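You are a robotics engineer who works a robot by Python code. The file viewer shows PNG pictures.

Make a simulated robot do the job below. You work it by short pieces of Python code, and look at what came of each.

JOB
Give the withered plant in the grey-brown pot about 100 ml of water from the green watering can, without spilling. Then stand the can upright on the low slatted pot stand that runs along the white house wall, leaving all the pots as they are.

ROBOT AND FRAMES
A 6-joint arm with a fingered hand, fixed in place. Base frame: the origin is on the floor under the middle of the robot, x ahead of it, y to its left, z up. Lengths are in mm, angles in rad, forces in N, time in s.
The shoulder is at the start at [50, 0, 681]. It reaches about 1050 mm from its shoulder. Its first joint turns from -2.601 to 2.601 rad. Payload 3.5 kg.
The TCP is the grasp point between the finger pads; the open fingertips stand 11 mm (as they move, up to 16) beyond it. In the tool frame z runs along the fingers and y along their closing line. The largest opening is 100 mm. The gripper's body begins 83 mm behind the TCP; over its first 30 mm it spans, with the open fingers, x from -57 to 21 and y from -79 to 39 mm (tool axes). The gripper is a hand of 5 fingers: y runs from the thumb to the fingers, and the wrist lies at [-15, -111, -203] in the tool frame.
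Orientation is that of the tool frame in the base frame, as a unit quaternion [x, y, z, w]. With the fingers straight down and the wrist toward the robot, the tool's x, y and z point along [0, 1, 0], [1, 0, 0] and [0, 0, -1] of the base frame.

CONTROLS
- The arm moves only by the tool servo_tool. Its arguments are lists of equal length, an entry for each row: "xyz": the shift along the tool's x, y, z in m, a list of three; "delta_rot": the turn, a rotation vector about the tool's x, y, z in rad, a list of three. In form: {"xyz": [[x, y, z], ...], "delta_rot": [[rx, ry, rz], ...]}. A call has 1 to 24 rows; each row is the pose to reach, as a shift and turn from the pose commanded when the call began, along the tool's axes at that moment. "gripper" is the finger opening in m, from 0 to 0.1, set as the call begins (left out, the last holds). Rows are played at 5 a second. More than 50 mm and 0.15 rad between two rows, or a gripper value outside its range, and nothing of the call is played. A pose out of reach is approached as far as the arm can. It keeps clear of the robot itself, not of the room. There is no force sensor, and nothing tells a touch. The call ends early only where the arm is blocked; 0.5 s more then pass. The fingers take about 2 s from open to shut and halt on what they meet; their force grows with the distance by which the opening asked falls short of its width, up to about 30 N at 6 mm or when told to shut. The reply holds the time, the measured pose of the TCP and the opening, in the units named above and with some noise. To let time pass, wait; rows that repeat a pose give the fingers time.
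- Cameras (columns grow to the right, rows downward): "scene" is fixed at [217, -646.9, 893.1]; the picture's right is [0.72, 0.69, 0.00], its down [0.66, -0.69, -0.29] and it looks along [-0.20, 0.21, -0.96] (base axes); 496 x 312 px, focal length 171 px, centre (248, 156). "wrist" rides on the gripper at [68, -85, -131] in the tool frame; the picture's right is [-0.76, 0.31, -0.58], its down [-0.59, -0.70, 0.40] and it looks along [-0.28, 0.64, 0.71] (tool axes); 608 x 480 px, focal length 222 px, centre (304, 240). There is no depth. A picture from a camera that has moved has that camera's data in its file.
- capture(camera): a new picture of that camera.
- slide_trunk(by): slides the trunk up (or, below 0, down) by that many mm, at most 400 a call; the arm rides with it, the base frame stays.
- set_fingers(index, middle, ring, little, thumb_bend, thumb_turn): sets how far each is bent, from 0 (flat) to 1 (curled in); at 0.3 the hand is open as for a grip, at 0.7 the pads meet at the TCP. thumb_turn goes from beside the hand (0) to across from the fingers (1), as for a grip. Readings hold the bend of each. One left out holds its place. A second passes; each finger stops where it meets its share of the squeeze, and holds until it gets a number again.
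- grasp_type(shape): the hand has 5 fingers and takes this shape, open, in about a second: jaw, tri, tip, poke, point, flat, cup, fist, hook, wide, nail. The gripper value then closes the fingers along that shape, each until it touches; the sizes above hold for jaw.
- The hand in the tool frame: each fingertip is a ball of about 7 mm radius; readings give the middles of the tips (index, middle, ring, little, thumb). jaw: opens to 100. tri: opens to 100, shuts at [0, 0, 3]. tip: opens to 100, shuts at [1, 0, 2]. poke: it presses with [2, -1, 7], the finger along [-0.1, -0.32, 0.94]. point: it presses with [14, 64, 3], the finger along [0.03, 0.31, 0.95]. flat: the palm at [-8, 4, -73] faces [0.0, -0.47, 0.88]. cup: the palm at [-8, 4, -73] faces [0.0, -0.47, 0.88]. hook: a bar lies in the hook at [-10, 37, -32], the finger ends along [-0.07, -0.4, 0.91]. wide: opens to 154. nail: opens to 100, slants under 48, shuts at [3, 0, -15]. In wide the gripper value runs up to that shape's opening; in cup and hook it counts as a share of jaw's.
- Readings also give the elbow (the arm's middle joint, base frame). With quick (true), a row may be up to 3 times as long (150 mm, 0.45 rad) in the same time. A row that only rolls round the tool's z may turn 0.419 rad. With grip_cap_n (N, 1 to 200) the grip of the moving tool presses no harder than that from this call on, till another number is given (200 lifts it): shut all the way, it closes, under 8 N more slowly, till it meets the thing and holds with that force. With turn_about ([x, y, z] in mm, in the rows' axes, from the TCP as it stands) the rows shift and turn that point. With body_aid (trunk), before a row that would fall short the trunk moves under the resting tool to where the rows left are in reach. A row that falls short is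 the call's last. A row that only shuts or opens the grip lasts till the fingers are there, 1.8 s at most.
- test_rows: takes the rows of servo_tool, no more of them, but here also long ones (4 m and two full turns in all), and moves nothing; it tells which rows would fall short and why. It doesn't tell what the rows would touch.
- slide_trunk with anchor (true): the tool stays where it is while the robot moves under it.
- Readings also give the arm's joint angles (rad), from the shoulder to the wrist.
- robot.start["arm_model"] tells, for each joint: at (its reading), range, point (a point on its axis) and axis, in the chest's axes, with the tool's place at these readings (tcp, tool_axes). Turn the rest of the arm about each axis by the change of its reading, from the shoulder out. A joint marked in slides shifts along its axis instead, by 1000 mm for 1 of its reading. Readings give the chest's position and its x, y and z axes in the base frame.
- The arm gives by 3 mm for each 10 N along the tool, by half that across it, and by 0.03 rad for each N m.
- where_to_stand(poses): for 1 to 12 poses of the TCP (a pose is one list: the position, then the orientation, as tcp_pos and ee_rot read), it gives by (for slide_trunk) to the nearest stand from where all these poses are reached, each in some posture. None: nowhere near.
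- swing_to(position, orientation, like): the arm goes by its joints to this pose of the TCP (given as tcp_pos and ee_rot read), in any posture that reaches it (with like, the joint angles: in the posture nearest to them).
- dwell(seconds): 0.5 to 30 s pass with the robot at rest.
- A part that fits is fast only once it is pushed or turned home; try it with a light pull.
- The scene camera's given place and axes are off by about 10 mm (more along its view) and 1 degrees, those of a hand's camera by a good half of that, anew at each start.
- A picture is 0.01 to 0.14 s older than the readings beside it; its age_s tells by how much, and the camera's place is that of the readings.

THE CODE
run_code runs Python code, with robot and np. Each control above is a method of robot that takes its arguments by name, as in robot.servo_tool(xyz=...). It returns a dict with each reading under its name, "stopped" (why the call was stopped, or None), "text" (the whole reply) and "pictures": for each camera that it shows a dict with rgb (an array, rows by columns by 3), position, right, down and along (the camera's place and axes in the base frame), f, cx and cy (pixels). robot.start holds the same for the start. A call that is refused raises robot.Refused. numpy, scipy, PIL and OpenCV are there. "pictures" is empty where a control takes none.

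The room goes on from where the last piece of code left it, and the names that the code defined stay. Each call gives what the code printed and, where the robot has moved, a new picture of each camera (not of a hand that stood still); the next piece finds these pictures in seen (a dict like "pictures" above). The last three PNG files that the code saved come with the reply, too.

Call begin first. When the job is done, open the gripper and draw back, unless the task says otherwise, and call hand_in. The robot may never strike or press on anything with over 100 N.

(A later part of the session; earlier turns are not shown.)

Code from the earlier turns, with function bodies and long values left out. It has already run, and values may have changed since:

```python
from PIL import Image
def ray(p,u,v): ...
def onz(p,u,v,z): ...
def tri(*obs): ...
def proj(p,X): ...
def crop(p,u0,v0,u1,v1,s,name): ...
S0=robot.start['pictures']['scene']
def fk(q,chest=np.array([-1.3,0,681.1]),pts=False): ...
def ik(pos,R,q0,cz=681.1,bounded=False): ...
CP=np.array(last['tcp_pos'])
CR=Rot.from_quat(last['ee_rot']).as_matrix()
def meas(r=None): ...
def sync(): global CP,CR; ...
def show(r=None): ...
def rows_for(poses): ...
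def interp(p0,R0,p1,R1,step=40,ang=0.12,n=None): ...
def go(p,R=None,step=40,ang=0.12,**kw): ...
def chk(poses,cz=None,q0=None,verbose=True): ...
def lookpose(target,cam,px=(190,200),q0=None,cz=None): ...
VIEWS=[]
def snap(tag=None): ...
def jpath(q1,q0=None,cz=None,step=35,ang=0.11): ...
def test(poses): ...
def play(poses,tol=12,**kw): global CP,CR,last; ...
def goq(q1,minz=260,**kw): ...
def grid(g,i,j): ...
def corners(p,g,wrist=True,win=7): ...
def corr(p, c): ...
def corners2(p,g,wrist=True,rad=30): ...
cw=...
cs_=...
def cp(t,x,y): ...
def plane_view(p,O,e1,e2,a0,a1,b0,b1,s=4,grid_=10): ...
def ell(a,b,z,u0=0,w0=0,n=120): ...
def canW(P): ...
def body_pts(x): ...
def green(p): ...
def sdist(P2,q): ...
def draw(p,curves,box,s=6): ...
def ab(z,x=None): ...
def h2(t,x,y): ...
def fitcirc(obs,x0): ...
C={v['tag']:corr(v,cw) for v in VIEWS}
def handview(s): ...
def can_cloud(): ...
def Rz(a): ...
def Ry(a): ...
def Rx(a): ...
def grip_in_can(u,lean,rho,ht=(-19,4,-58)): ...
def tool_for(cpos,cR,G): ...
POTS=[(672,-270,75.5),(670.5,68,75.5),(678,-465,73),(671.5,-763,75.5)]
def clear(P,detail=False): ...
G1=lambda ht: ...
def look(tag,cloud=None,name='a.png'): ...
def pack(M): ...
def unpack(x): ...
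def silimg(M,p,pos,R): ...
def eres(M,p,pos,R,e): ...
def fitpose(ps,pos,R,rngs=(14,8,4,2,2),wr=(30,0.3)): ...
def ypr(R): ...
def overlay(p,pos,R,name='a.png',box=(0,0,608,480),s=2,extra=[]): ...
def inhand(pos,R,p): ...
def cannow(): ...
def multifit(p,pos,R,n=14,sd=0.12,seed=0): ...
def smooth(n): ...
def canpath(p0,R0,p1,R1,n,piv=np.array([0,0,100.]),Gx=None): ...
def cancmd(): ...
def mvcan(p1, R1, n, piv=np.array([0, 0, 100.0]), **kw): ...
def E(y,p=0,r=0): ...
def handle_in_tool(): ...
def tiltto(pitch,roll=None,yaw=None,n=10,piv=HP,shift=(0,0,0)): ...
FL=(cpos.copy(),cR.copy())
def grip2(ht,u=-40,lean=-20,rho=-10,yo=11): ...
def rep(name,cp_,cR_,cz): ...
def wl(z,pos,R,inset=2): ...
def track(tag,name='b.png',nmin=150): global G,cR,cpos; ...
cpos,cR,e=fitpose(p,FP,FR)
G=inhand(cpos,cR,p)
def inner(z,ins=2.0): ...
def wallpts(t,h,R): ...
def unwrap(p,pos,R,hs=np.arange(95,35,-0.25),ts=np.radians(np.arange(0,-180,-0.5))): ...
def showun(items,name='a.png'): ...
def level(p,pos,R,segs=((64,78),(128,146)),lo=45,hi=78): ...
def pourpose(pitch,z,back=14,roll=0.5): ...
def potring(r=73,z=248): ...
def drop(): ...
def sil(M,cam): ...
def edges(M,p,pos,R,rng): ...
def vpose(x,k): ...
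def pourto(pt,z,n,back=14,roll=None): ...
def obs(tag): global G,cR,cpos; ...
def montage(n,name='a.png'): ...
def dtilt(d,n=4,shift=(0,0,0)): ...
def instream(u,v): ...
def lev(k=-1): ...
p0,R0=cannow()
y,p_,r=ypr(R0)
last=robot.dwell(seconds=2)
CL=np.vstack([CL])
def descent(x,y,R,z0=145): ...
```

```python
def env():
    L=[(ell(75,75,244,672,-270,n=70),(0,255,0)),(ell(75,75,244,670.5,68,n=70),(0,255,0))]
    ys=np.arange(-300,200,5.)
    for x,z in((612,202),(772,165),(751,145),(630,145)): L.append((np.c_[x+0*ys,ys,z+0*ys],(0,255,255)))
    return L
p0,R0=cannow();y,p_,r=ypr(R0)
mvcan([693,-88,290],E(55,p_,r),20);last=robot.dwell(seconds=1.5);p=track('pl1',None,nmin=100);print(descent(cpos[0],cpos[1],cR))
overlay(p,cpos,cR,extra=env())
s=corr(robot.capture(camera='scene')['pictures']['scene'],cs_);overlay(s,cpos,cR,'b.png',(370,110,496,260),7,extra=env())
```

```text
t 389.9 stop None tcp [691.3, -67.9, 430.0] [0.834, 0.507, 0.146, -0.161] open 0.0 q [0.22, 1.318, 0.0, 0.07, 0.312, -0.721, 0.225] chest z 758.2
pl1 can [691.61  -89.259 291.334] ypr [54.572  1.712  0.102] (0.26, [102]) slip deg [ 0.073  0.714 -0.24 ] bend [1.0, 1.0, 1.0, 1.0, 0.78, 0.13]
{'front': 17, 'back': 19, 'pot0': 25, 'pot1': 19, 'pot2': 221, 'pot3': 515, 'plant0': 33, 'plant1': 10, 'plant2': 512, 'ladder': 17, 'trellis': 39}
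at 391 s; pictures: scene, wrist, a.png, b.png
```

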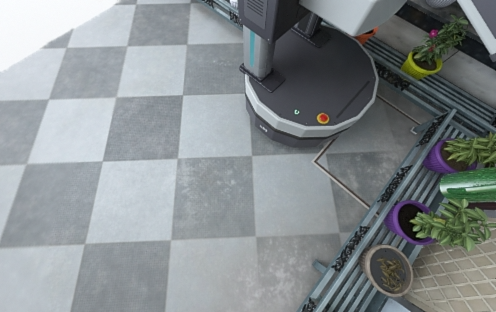

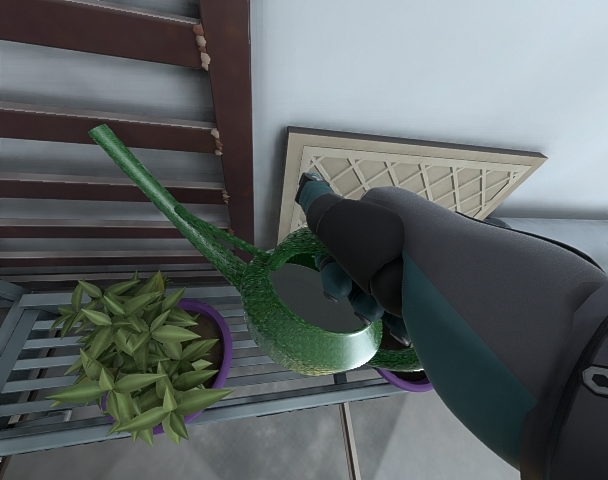

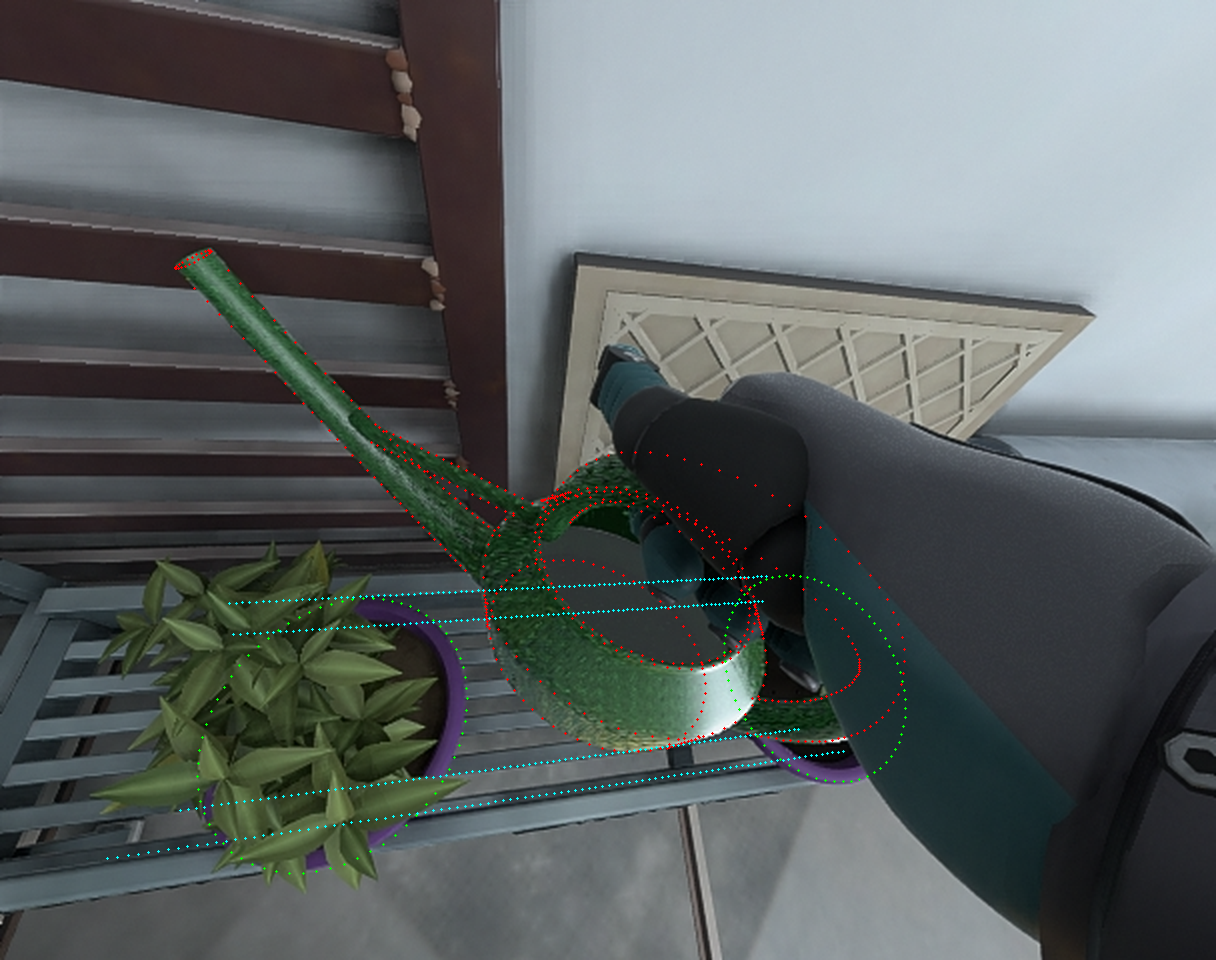

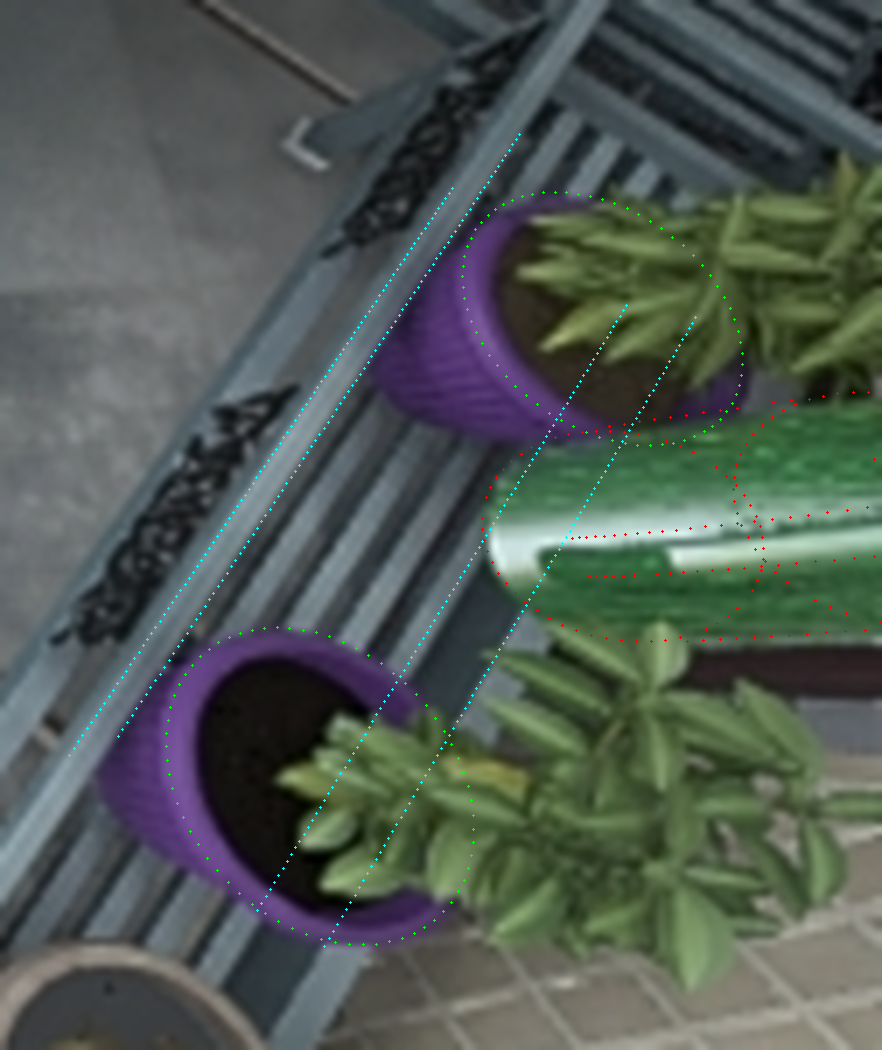

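```python
mvcan([694,-89,215],E(55,1,0),12);last=robot.dwell(seconds=1);p=track('pl2',None,nmin=90);d=descent(cpos[0],cpos[1],cR);print(d)
if min(d[k] for k in('front','back','pot0','pot1','ladder'))>9:
    mvcan([694,-89,161],E(55,ypr(cR)[1]-0.5,0),12);last=robot.dwell(seconds=1);p=track('pl3',None,nmin=90);print(descent(cpos[0],cpos[1],cR),(CL@cR.T+cpos)[:,2].min())
overlay(p,cpos,cR,extra=env())
s=corr(robot.capture(camera='scene')['pictures']['scene'],cs_);overlay(s,cpos,cR,'b.png',(370,110,496,260),7,extra=env())
```

```text
t 394.1 stop None tcp [693.2, -68.3, 352.4] [0.83, 0.512, 0.151, -0.164] open 0.0 q [0.227, 1.185, 0.0, 0.096, 0.407, -0.599, 0.115] chest z 758.2
pl2 can [692.537 -87.831 215.049] ypr [55.061  0.933  0.558] (0.27, [107]) slip deg [ 0.511 -0.05  -0.177] bend [1.0, 1.0, 1.0, 1.0, 0.78, 0.13]
{'front': 19, 'back': 18, 'pot0': 25, 'pot1': 18, 'pot2': 220, 'pot3': 514, 'plant0': 32, 'plant1': 10, 'plant2': 512, 'ladder': 18, 'trellis': 40}
t 397.8 stop None tcp [691.8, -71.5, 297.7] [0.829, 0.512, 0.155, -0.16] open 0.0 q [0.232, 1.1, 0.0, 0.117, 0.475, -0.511, 0.03] chest z 758.2
pl3 can [692.553 -89.887 160.346] ypr [55.043  0.985  0.31 ] (0.29, [120]) slip deg [0.342 0.311 0.076] bend [1.0, 1.0, 1.0, 1.0, 0.78, 0.13]
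{'front': 18, 'back': 18, 'pot0': 23, 'pot1': 20, 'pot2': 218, 'pot3': 513, 'plant0': 31, 'plant1': 11, 'plant2': 510, 'ladder': 18, 'trellis': 40} 159.04717726410675
at 399 s; pictures: scene, wrist, a.png, b.png
```

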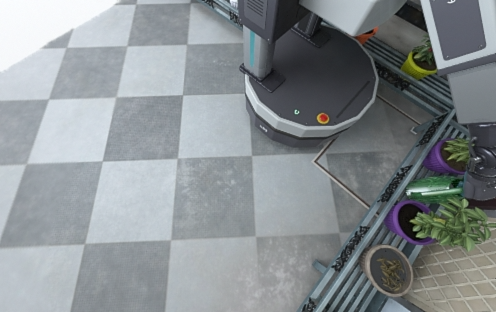

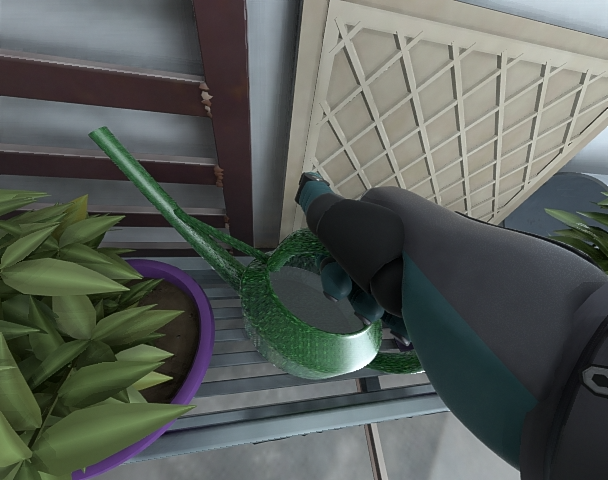

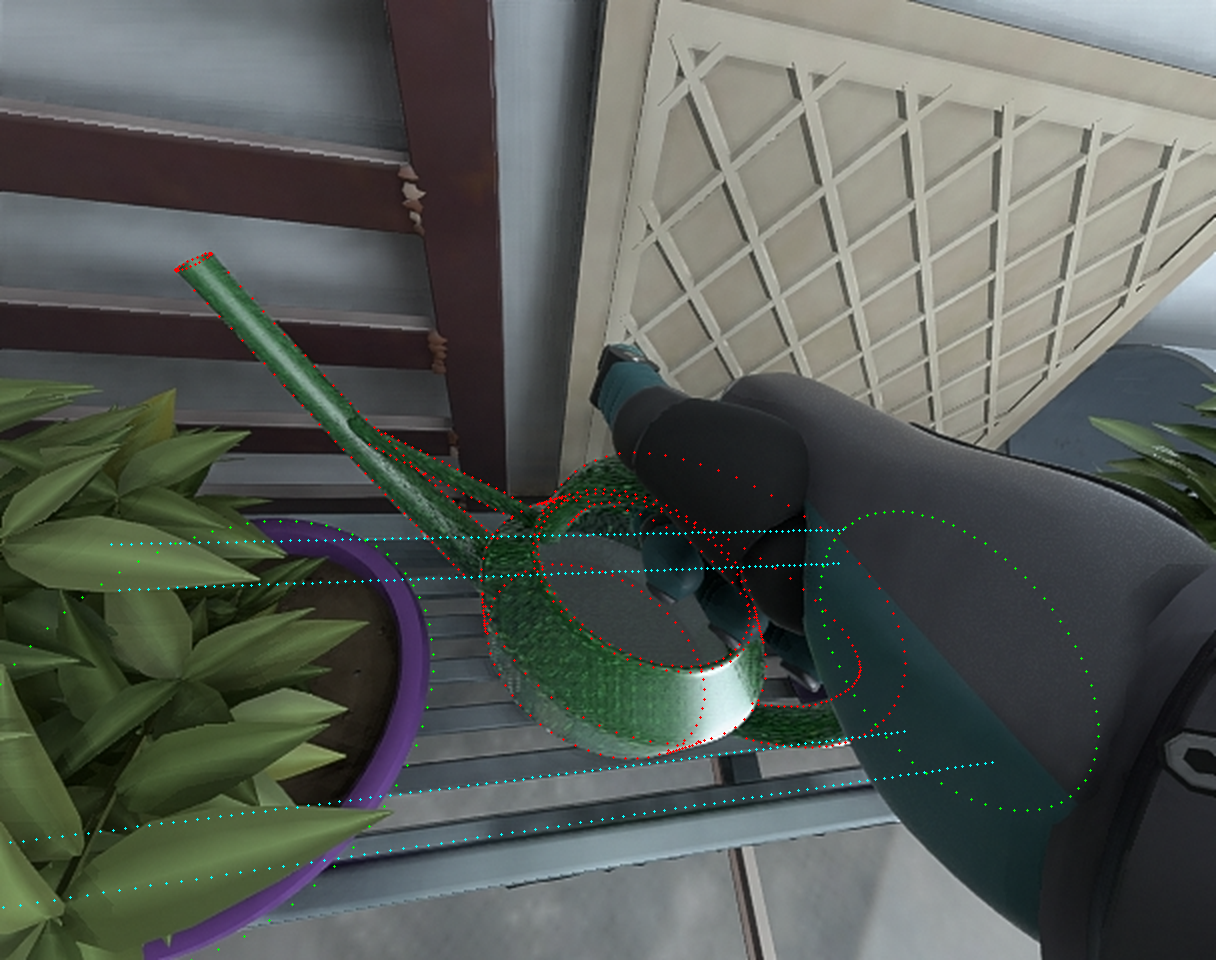

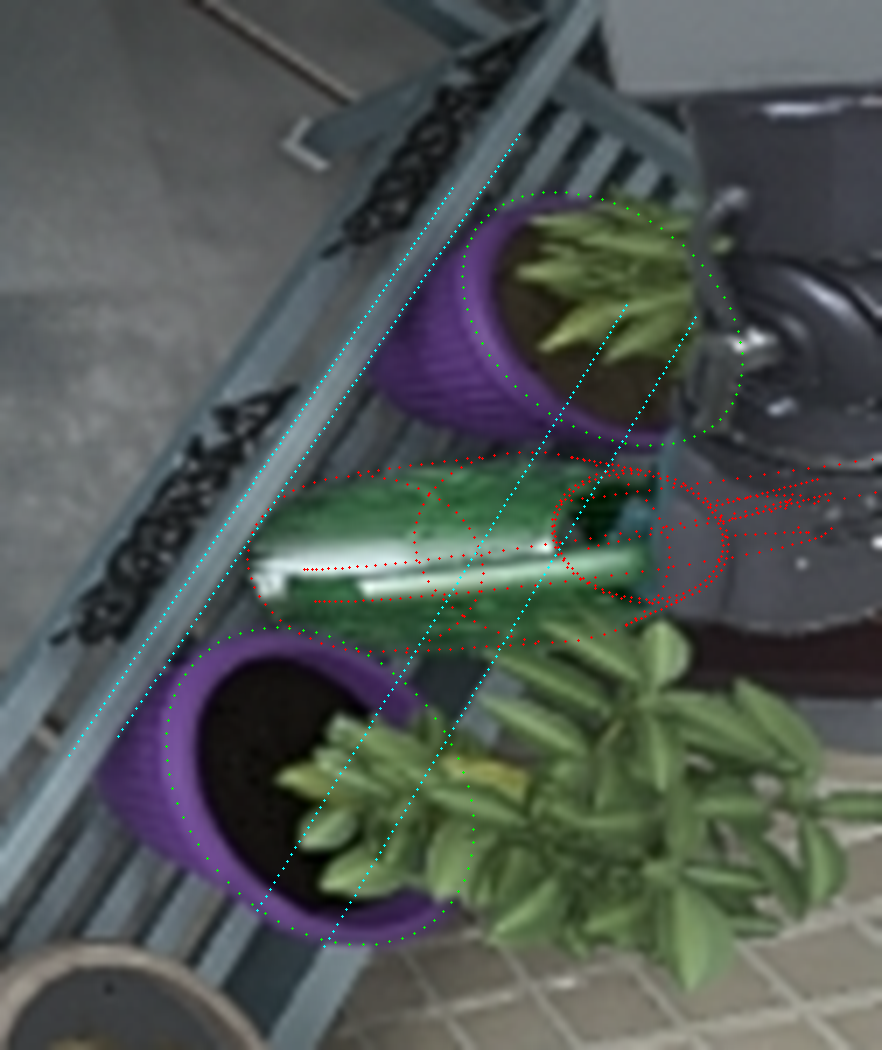

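```python
def hz(): return ((np.array([-30,0,195.])-G[0])@G[1]).round(1)
for dz in (-7,-4,-3,-3):
    go(CP+[0,0,dz],step=1.5);last=robot.dwell(seconds=0.7);p=track('pd',None,nmin=90);print('   lag',(meas()[0]-CP).round(1),'handle',hz())
```

```text
t 400.1 stop None tcp [692.2, -73.3, 291.7] [0.829, 0.513, 0.155, -0.16] open 0.0 q [0.232, 1.089, 0.0, 0.12, 0.483, -0.503, 0.021] chest z 758.2
pd can [693.956 -93.011 153.426] ypr [54.862  1.151 -0.376] (0.25, [115]) slip deg [-0.612  0.264 -0.256] bend [1.0, 1.0, 1.0, 1.0, 0.78, 0.13]
   lag [-0.1 -1.4 -0.2] handle [-14.2  -1.8 -69.9]
t 401.6 stop None tcp [694.1, -71.0, 287.8] [0.829, 0.513, 0.156, -0.16] open 0.0 q [0.232, 1.084, 0.0, 0.122, 0.487, -0.497, 0.017] chest z 758.2
pd can [695.193 -92.468 149.757] ypr [54.968  1.162 -0.181] (0.27, [111]) slip deg [0.193 0.01  0.106] bend [1.0, 1.0, 1.0, 1.0, 0.78, 0.13]
   lag [ 1.8  0.8 -0.1] handle [-15.8  -1.1 -71. ]
t 403.0 stop None tcp [692.2, -70.0, 283.3] [0.83, 0.512, 0.156, -0.159] open 0.0 q [0.232, 1.079, 0.0, 0.122, 0.492, -0.49, 0.012] chest z 758.2
pd can [693.968 -90.31  147.449] ypr [55.164  0.246 -0.07 ] (0.24, [118]) slip deg [ 0.179 -0.981  0.366] bend [1.0, 1.0, 1.0, 1.0, 0.78, 0.13]
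   lag [-0.2  1.9 -1.8] handle [-16.7  -0.9 -73.5]
t 404.3 stop None tcp [693.2, -71.8, 284.5] [0.83, 0.512, 0.155, -0.159] open 0.0 q [0.232, 1.079, 0.0, 0.124, 0.489, -0.49, 0.012] chest z 758.3
pd can [693.807 -89.897 147.741] ypr [55.06   0.104 -0.047] (0.25, [120]) slip deg [ 0.046 -0.666 -0.083] bend [1.0, 1.0, 1.0, 1.0, 0.78, 0.13]
   lag [ 0.6 -0.1  2. ] handle [-16.5  -2.8 -72.1]
at 405 s; pictures: scene, wrist
```

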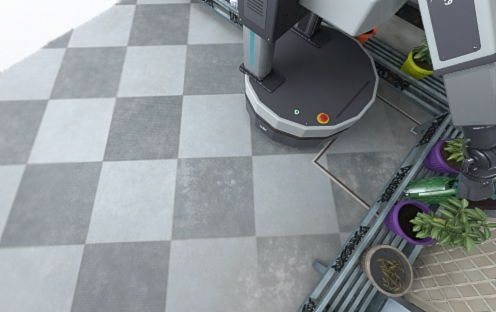

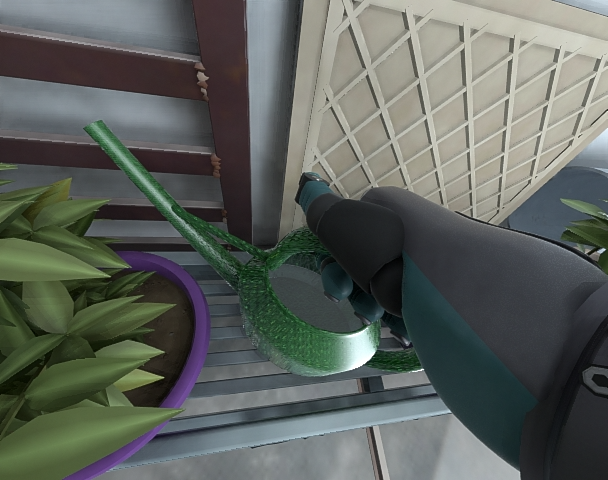

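```python
ST=(cpos.copy(),cR.copy())
def still(tag,name=None):
    p=corr(snap(tag),cw);a=fitpose(p,*ST);print(tag,a[0],ypr(a[1]),a[2],'handle in tool',((a[0]+a[1]@[-30,0,195.]-meas()[0])@meas()[1]).round(0),last['fingertips'])
    if name: overlay(p,a[0],a[1],name)
    return a
go(CP+[0,0,2.],step=2)
play([(CP,CR)]*8,gripper=0.045);last=robot.dwell(seconds=1);still('r1')
go(CP-CR[:,2]*20+CR[:,1]*3,step=5);still('r2')
play([(CP,CR)]*8,gripper=0.1);last=robot.dwell(seconds=1.5);still('r3','a.png');
```

```text
t 405.5 stop None tcp [693.3, -71.6, 284.6] [0.829, 0.513, 0.156, -0.158] open 0.0 q [0.232, 1.079, 0.0, 0.122, 0.492, -0.489, 0.009] chest z 758.1
r1 [694.499 -88.855 147.892] [55.096  0.188 -0.077] (0.27, [116]) handle in tool [-15.  -3. -72.] [[6.9, 10.6, -19.9], [-9.8, 10.8, -14.7], [-25.8, 6.6, -20.0], [-43.8, 2.9, -33.4], [50.8, 48.2, -39.4]]
t 410.4 stop None tcp [691.7, -80.9, 300.6] [0.829, 0.512, 0.157, -0.162] open 18.1 q [0.251, 1.105, 0.0, 0.119, 0.496, -0.525, 0.002] chest z 758.2
r2 [693.67  -89.184 148.514] [55.083  0.146 -0.136] (0.35, [139]) handle in tool [-14.  -5. -54.] [[6.9, 10.6, -19.9], [-9.8, 10.8, -14.7], [-25.8, 6.6, -20.0], [-43.8, 2.9, -33.4], [49.6, 48.2, -40.5]]
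r3 [694.142 -89.211 147.618] [55.125  0.109 -0.141] (0.33, [137]) handle in tool [-14.  -4. -53.] [[9.3, 40.8, -10.7], [-10.3, 44.9, -2.5], [-28.8, 38.6, -7.6], [-48.0, 28.2, -23.6], [49.6, 48.2, -40.5]]
at 414 s; pictures: scene, wrist, a.png
```

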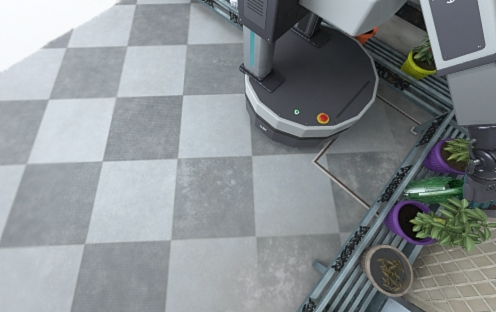

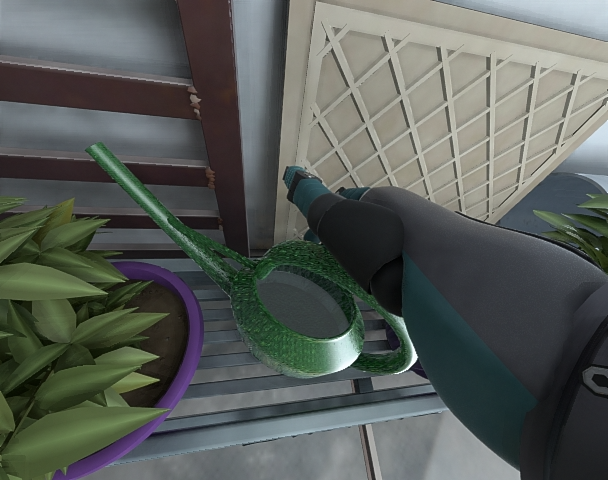

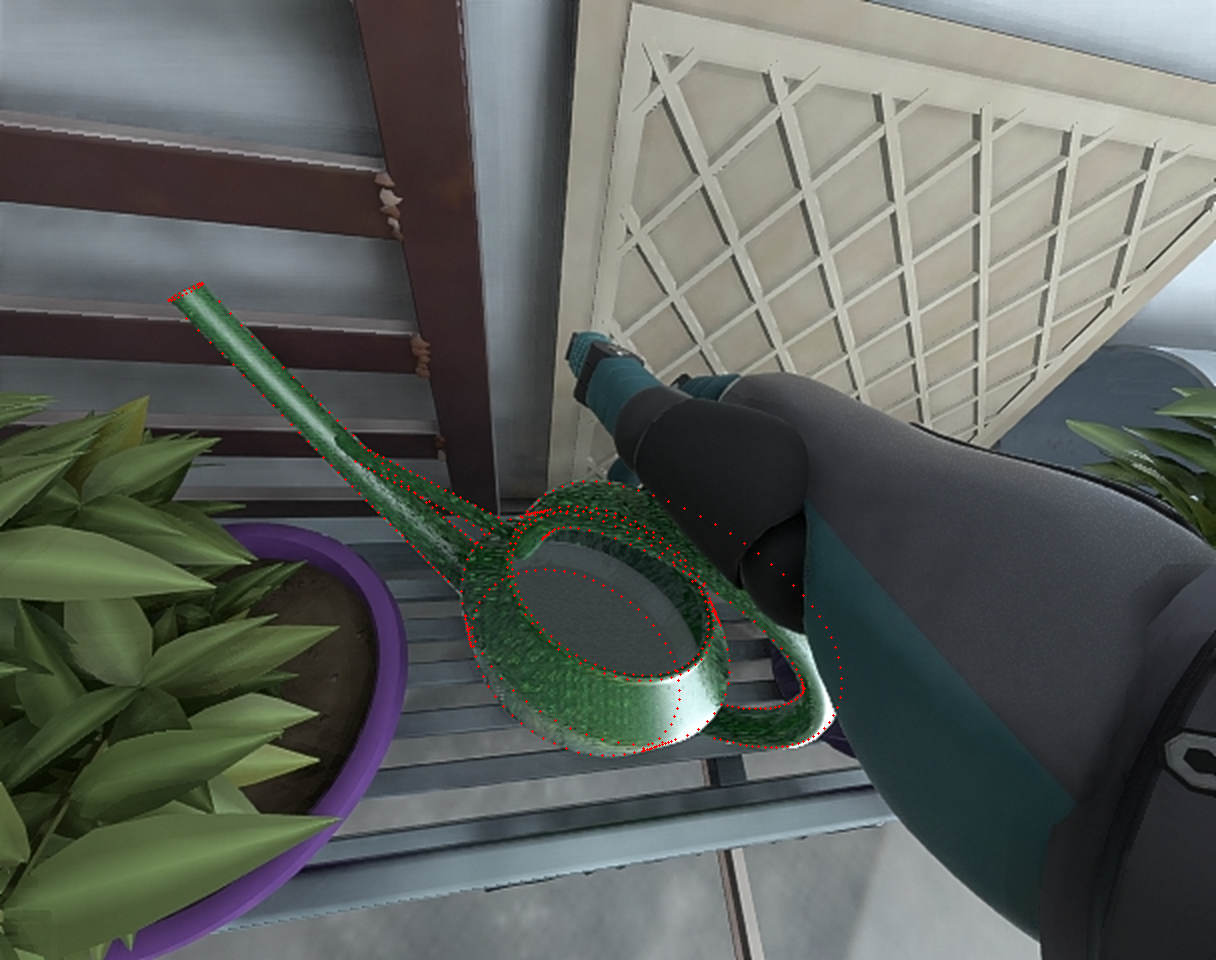

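```python
a=still('r4');pa=corr(VIEWS[-1],cw);b=fitpose(C['g2a'],*FL)
sg=((60,80),(80,100),(100,120),(120,138))
print(level(C['g2a'],b[0],b[1],sg),level(pa,a[0],a[1],sg))
showun([(C['g2a'],b[0],b[1]),(pa,a[0],a[1])],'b.png')
go(CP+CR[:,1]*5+[0,0,90.],step=12)
ps=interp(CP,CR,CP+[0,0,140.],CR,step=25);print(test(ps));play(ps);show();still('r5','a.png');
```

```text
r4 [694.157 -89.238 147.64 ] [55.122  0.104 -0.157] (0.33, [137]) handle in tool [-14.  -4. -53.] [[9.3, 40.8, -10.7], [-10.3, 44.9, -2.5], [-28.8, 38.6, -7.6], [-48.0, 28.2, -23.6], [49.6, 48.2, -40.5]]
[(68.77, 1.2), (69.14, 1.4), (68.87, 1.6), (68.08, 1.0)] [(59.12, 1.7), (58.91, 1.8), (58.65, 1.5), (57.84, 1.8)]
t 416.4 stop None tcp [696.3, -83.3, 389.1] [0.829, 0.512, 0.157, -0.162] open 39.8 q [0.253, 1.25, 0.0, 0.087, 0.401, -0.656, 0.112] chest z 758.2
every row is in reach
fingertips at the last pose, as now bent (base frame): [[738.0, -97.0, 539.0], [734.0, -111.0, 524.0], [720.0, -125.0, 521.0], [701.0, -142.0, 527.0], [759.0, -80.0, 582.0]]
t 418.1 stop None tcp [697.0, -83.1, 532.2] [0.829, 0.512, 0.157, -0.162] open 39.8 q [0.253, 1.501, 0.0, 0.061, 0.312, -0.892, 0.237] chest z 758.2
r5 [ 684.394 -100.832  163.333] [54.28  11.724  0.987] (0.51, [137]) handle in tool [-84.  20. 149.] [[9.3, 40.8, -10.7], [-10.3, 44.9, -2.5], [-28.8, 38.6, -7.6], [-48.0, 28.2, -23.6], [49.6, 48.2, -40.5]]
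at 418 s; pictures: scene, wrist, b.png, a.png
```

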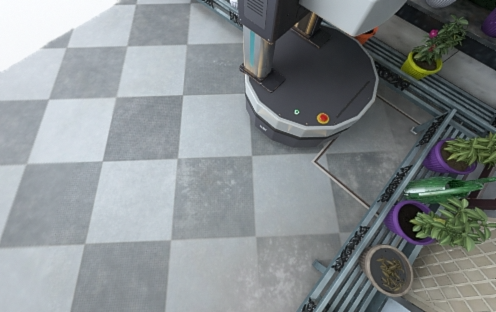

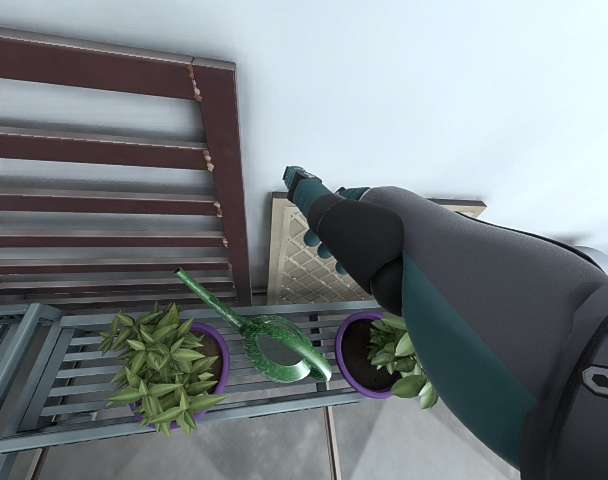

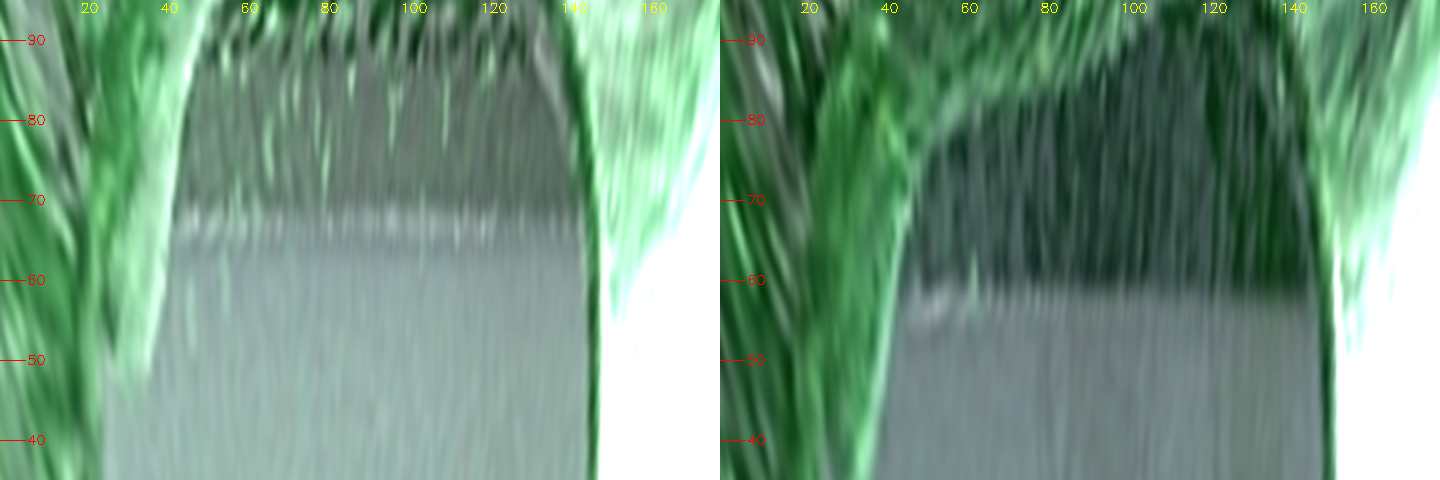

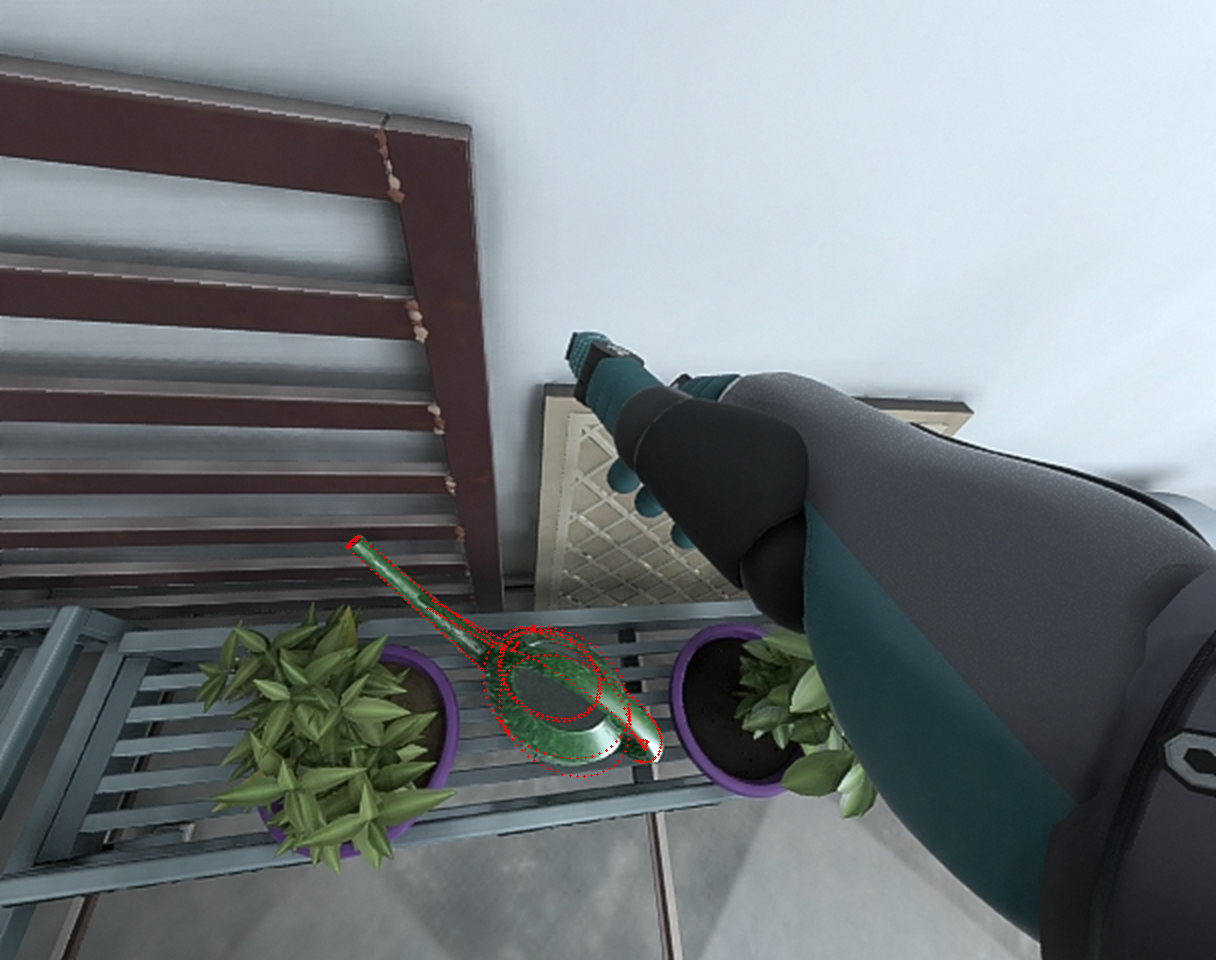

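```python
p5=corr(VIEWS[-1],cw)
goq([0.5,1.58,0,0.02,0.0,-1.45,0.3],minz=490)
last=robot.grasp_type(shape='jaw');last=robot.dwell(seconds=3)
p=corr(snap('end'),cw);s=corr(robot.capture(camera='scene')['pictures']['scene'],cs_)
a=fitpose([p5,p],*ST,rngs=(3,2,2));print(a[0],ypr(a[1]),a[2])
rings=[(ell(r-0.5,r-0.5,245,x,y,n=60),(0,255,0)) for x,y,r in POTS]
overlay(p5,*ST,'a.png',(120,230,440,450),4,extra=rings)
overlay(p,*ST,'b.png',extra=rings)
Image.fromarray(np.hstack([draw(S0,[],(300,110,496,312),4),draw(s,[],(300,110,496,312),4)])).save('c.png')
```

```text
t 420.0 stop None tcp [500.7, -220.7, 530.4] [0.892, 0.37, -0.082, -0.246] open 39.8 q [0.501, 1.576, 0.0, 0.019, -0.002, -1.449, 0.297] chest z 758.2
[694.873 -92.017 147.804] [55.325  0.349 -0.289] (0.4, [130, 102])
at 424 s; pictures: scene, wrist, a.png, b.png, c.png
```

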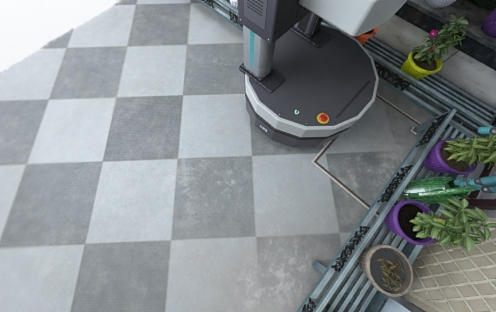

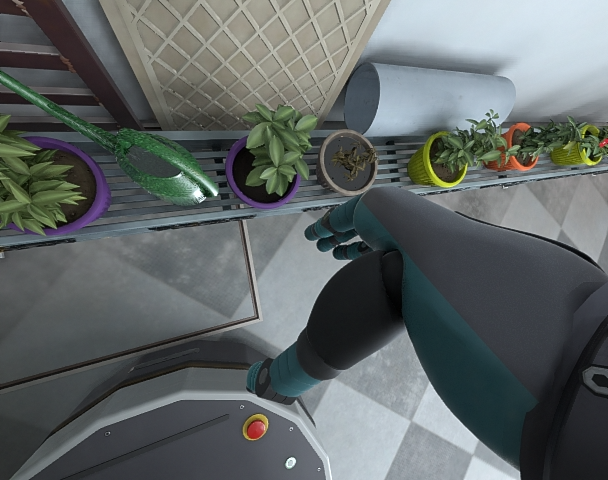

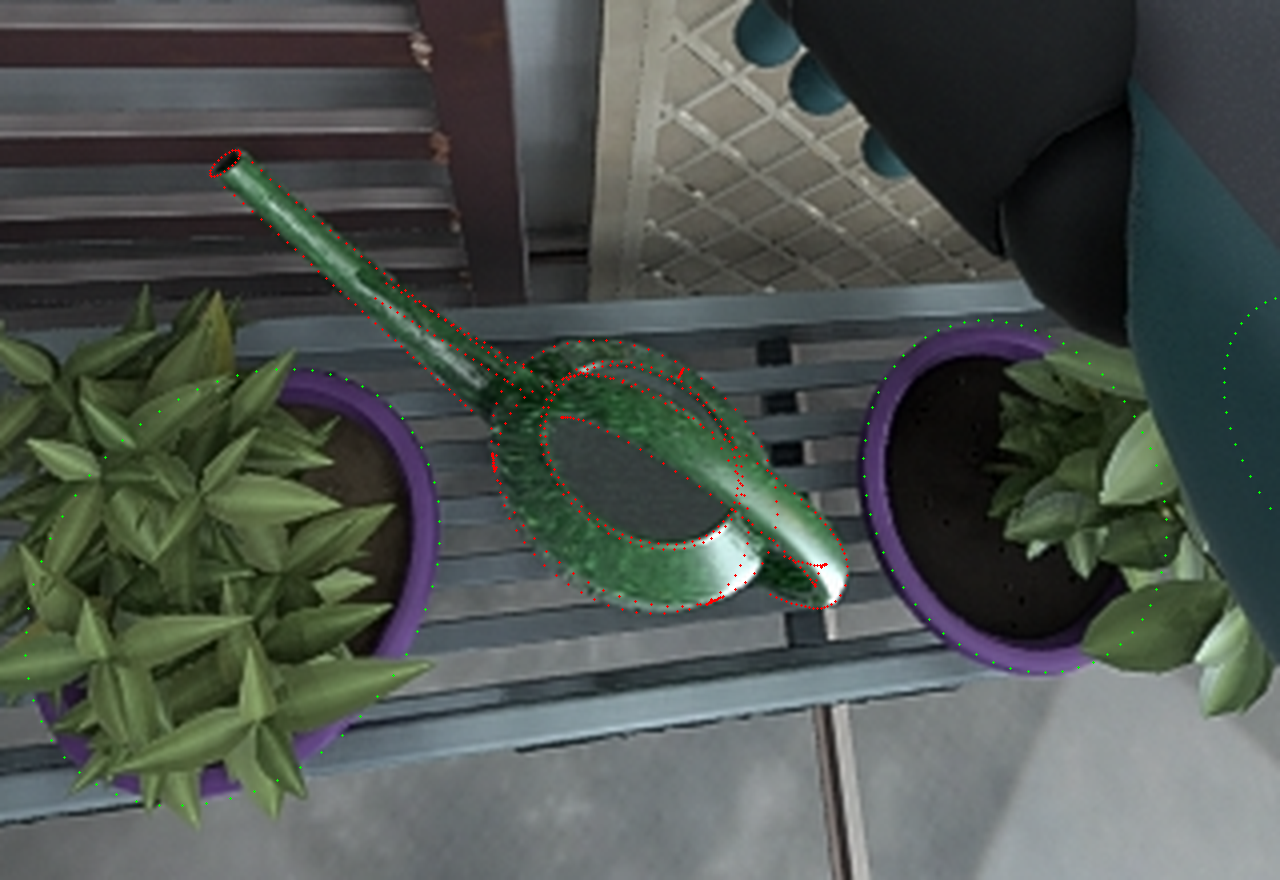

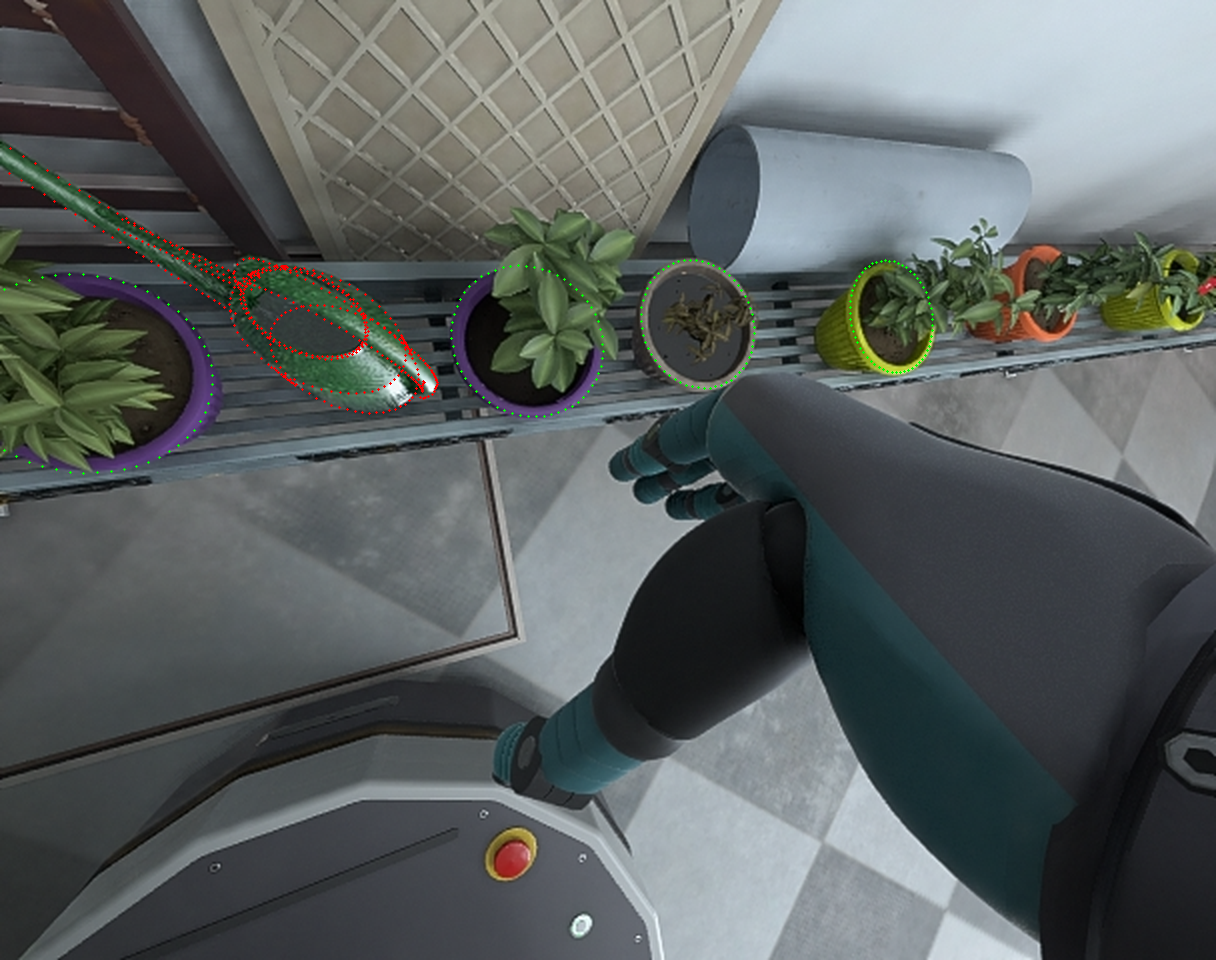

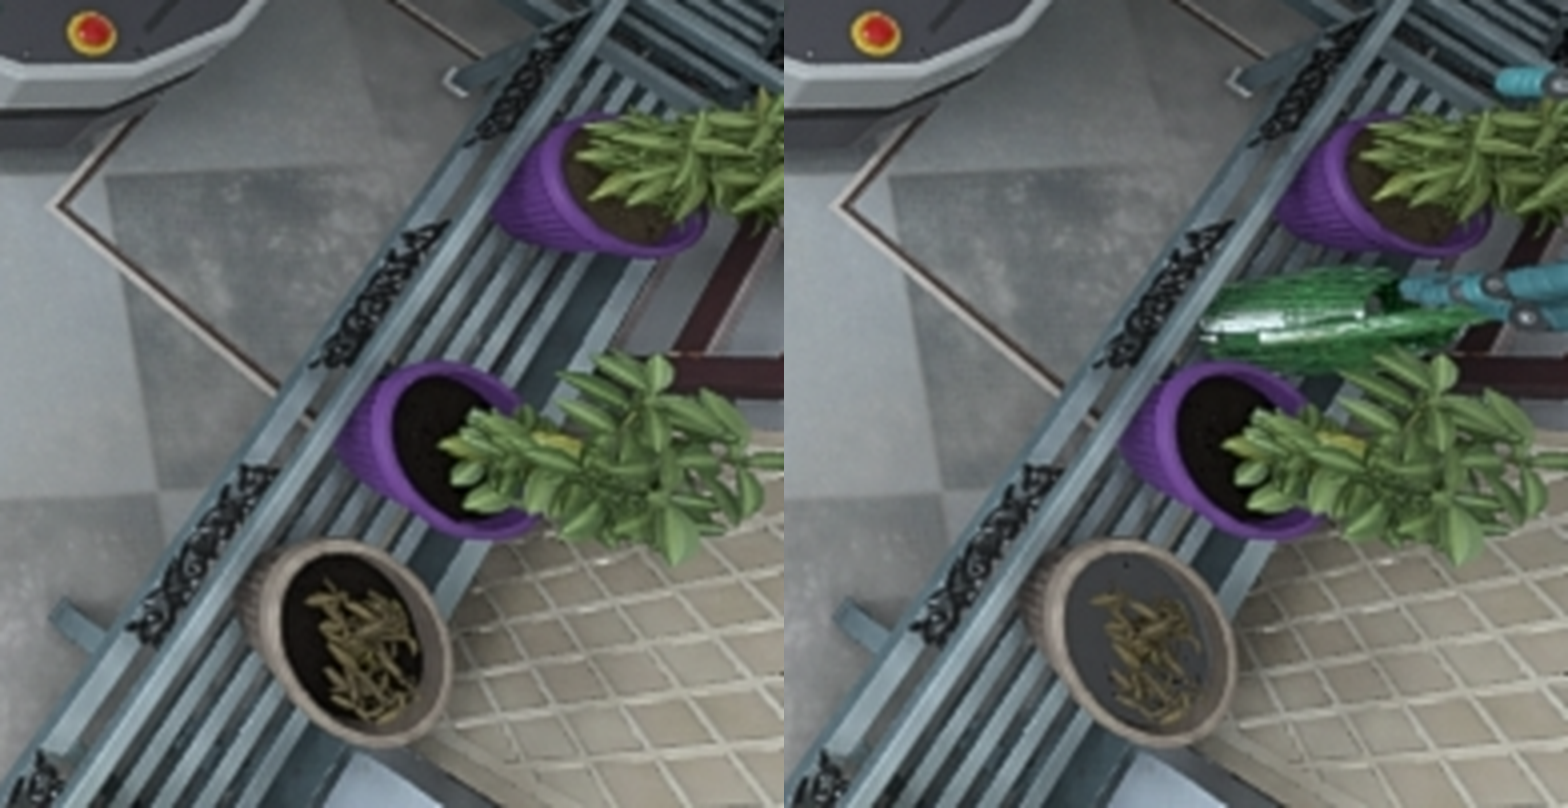

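Request:
hand_in()

```text
Handed in.
```

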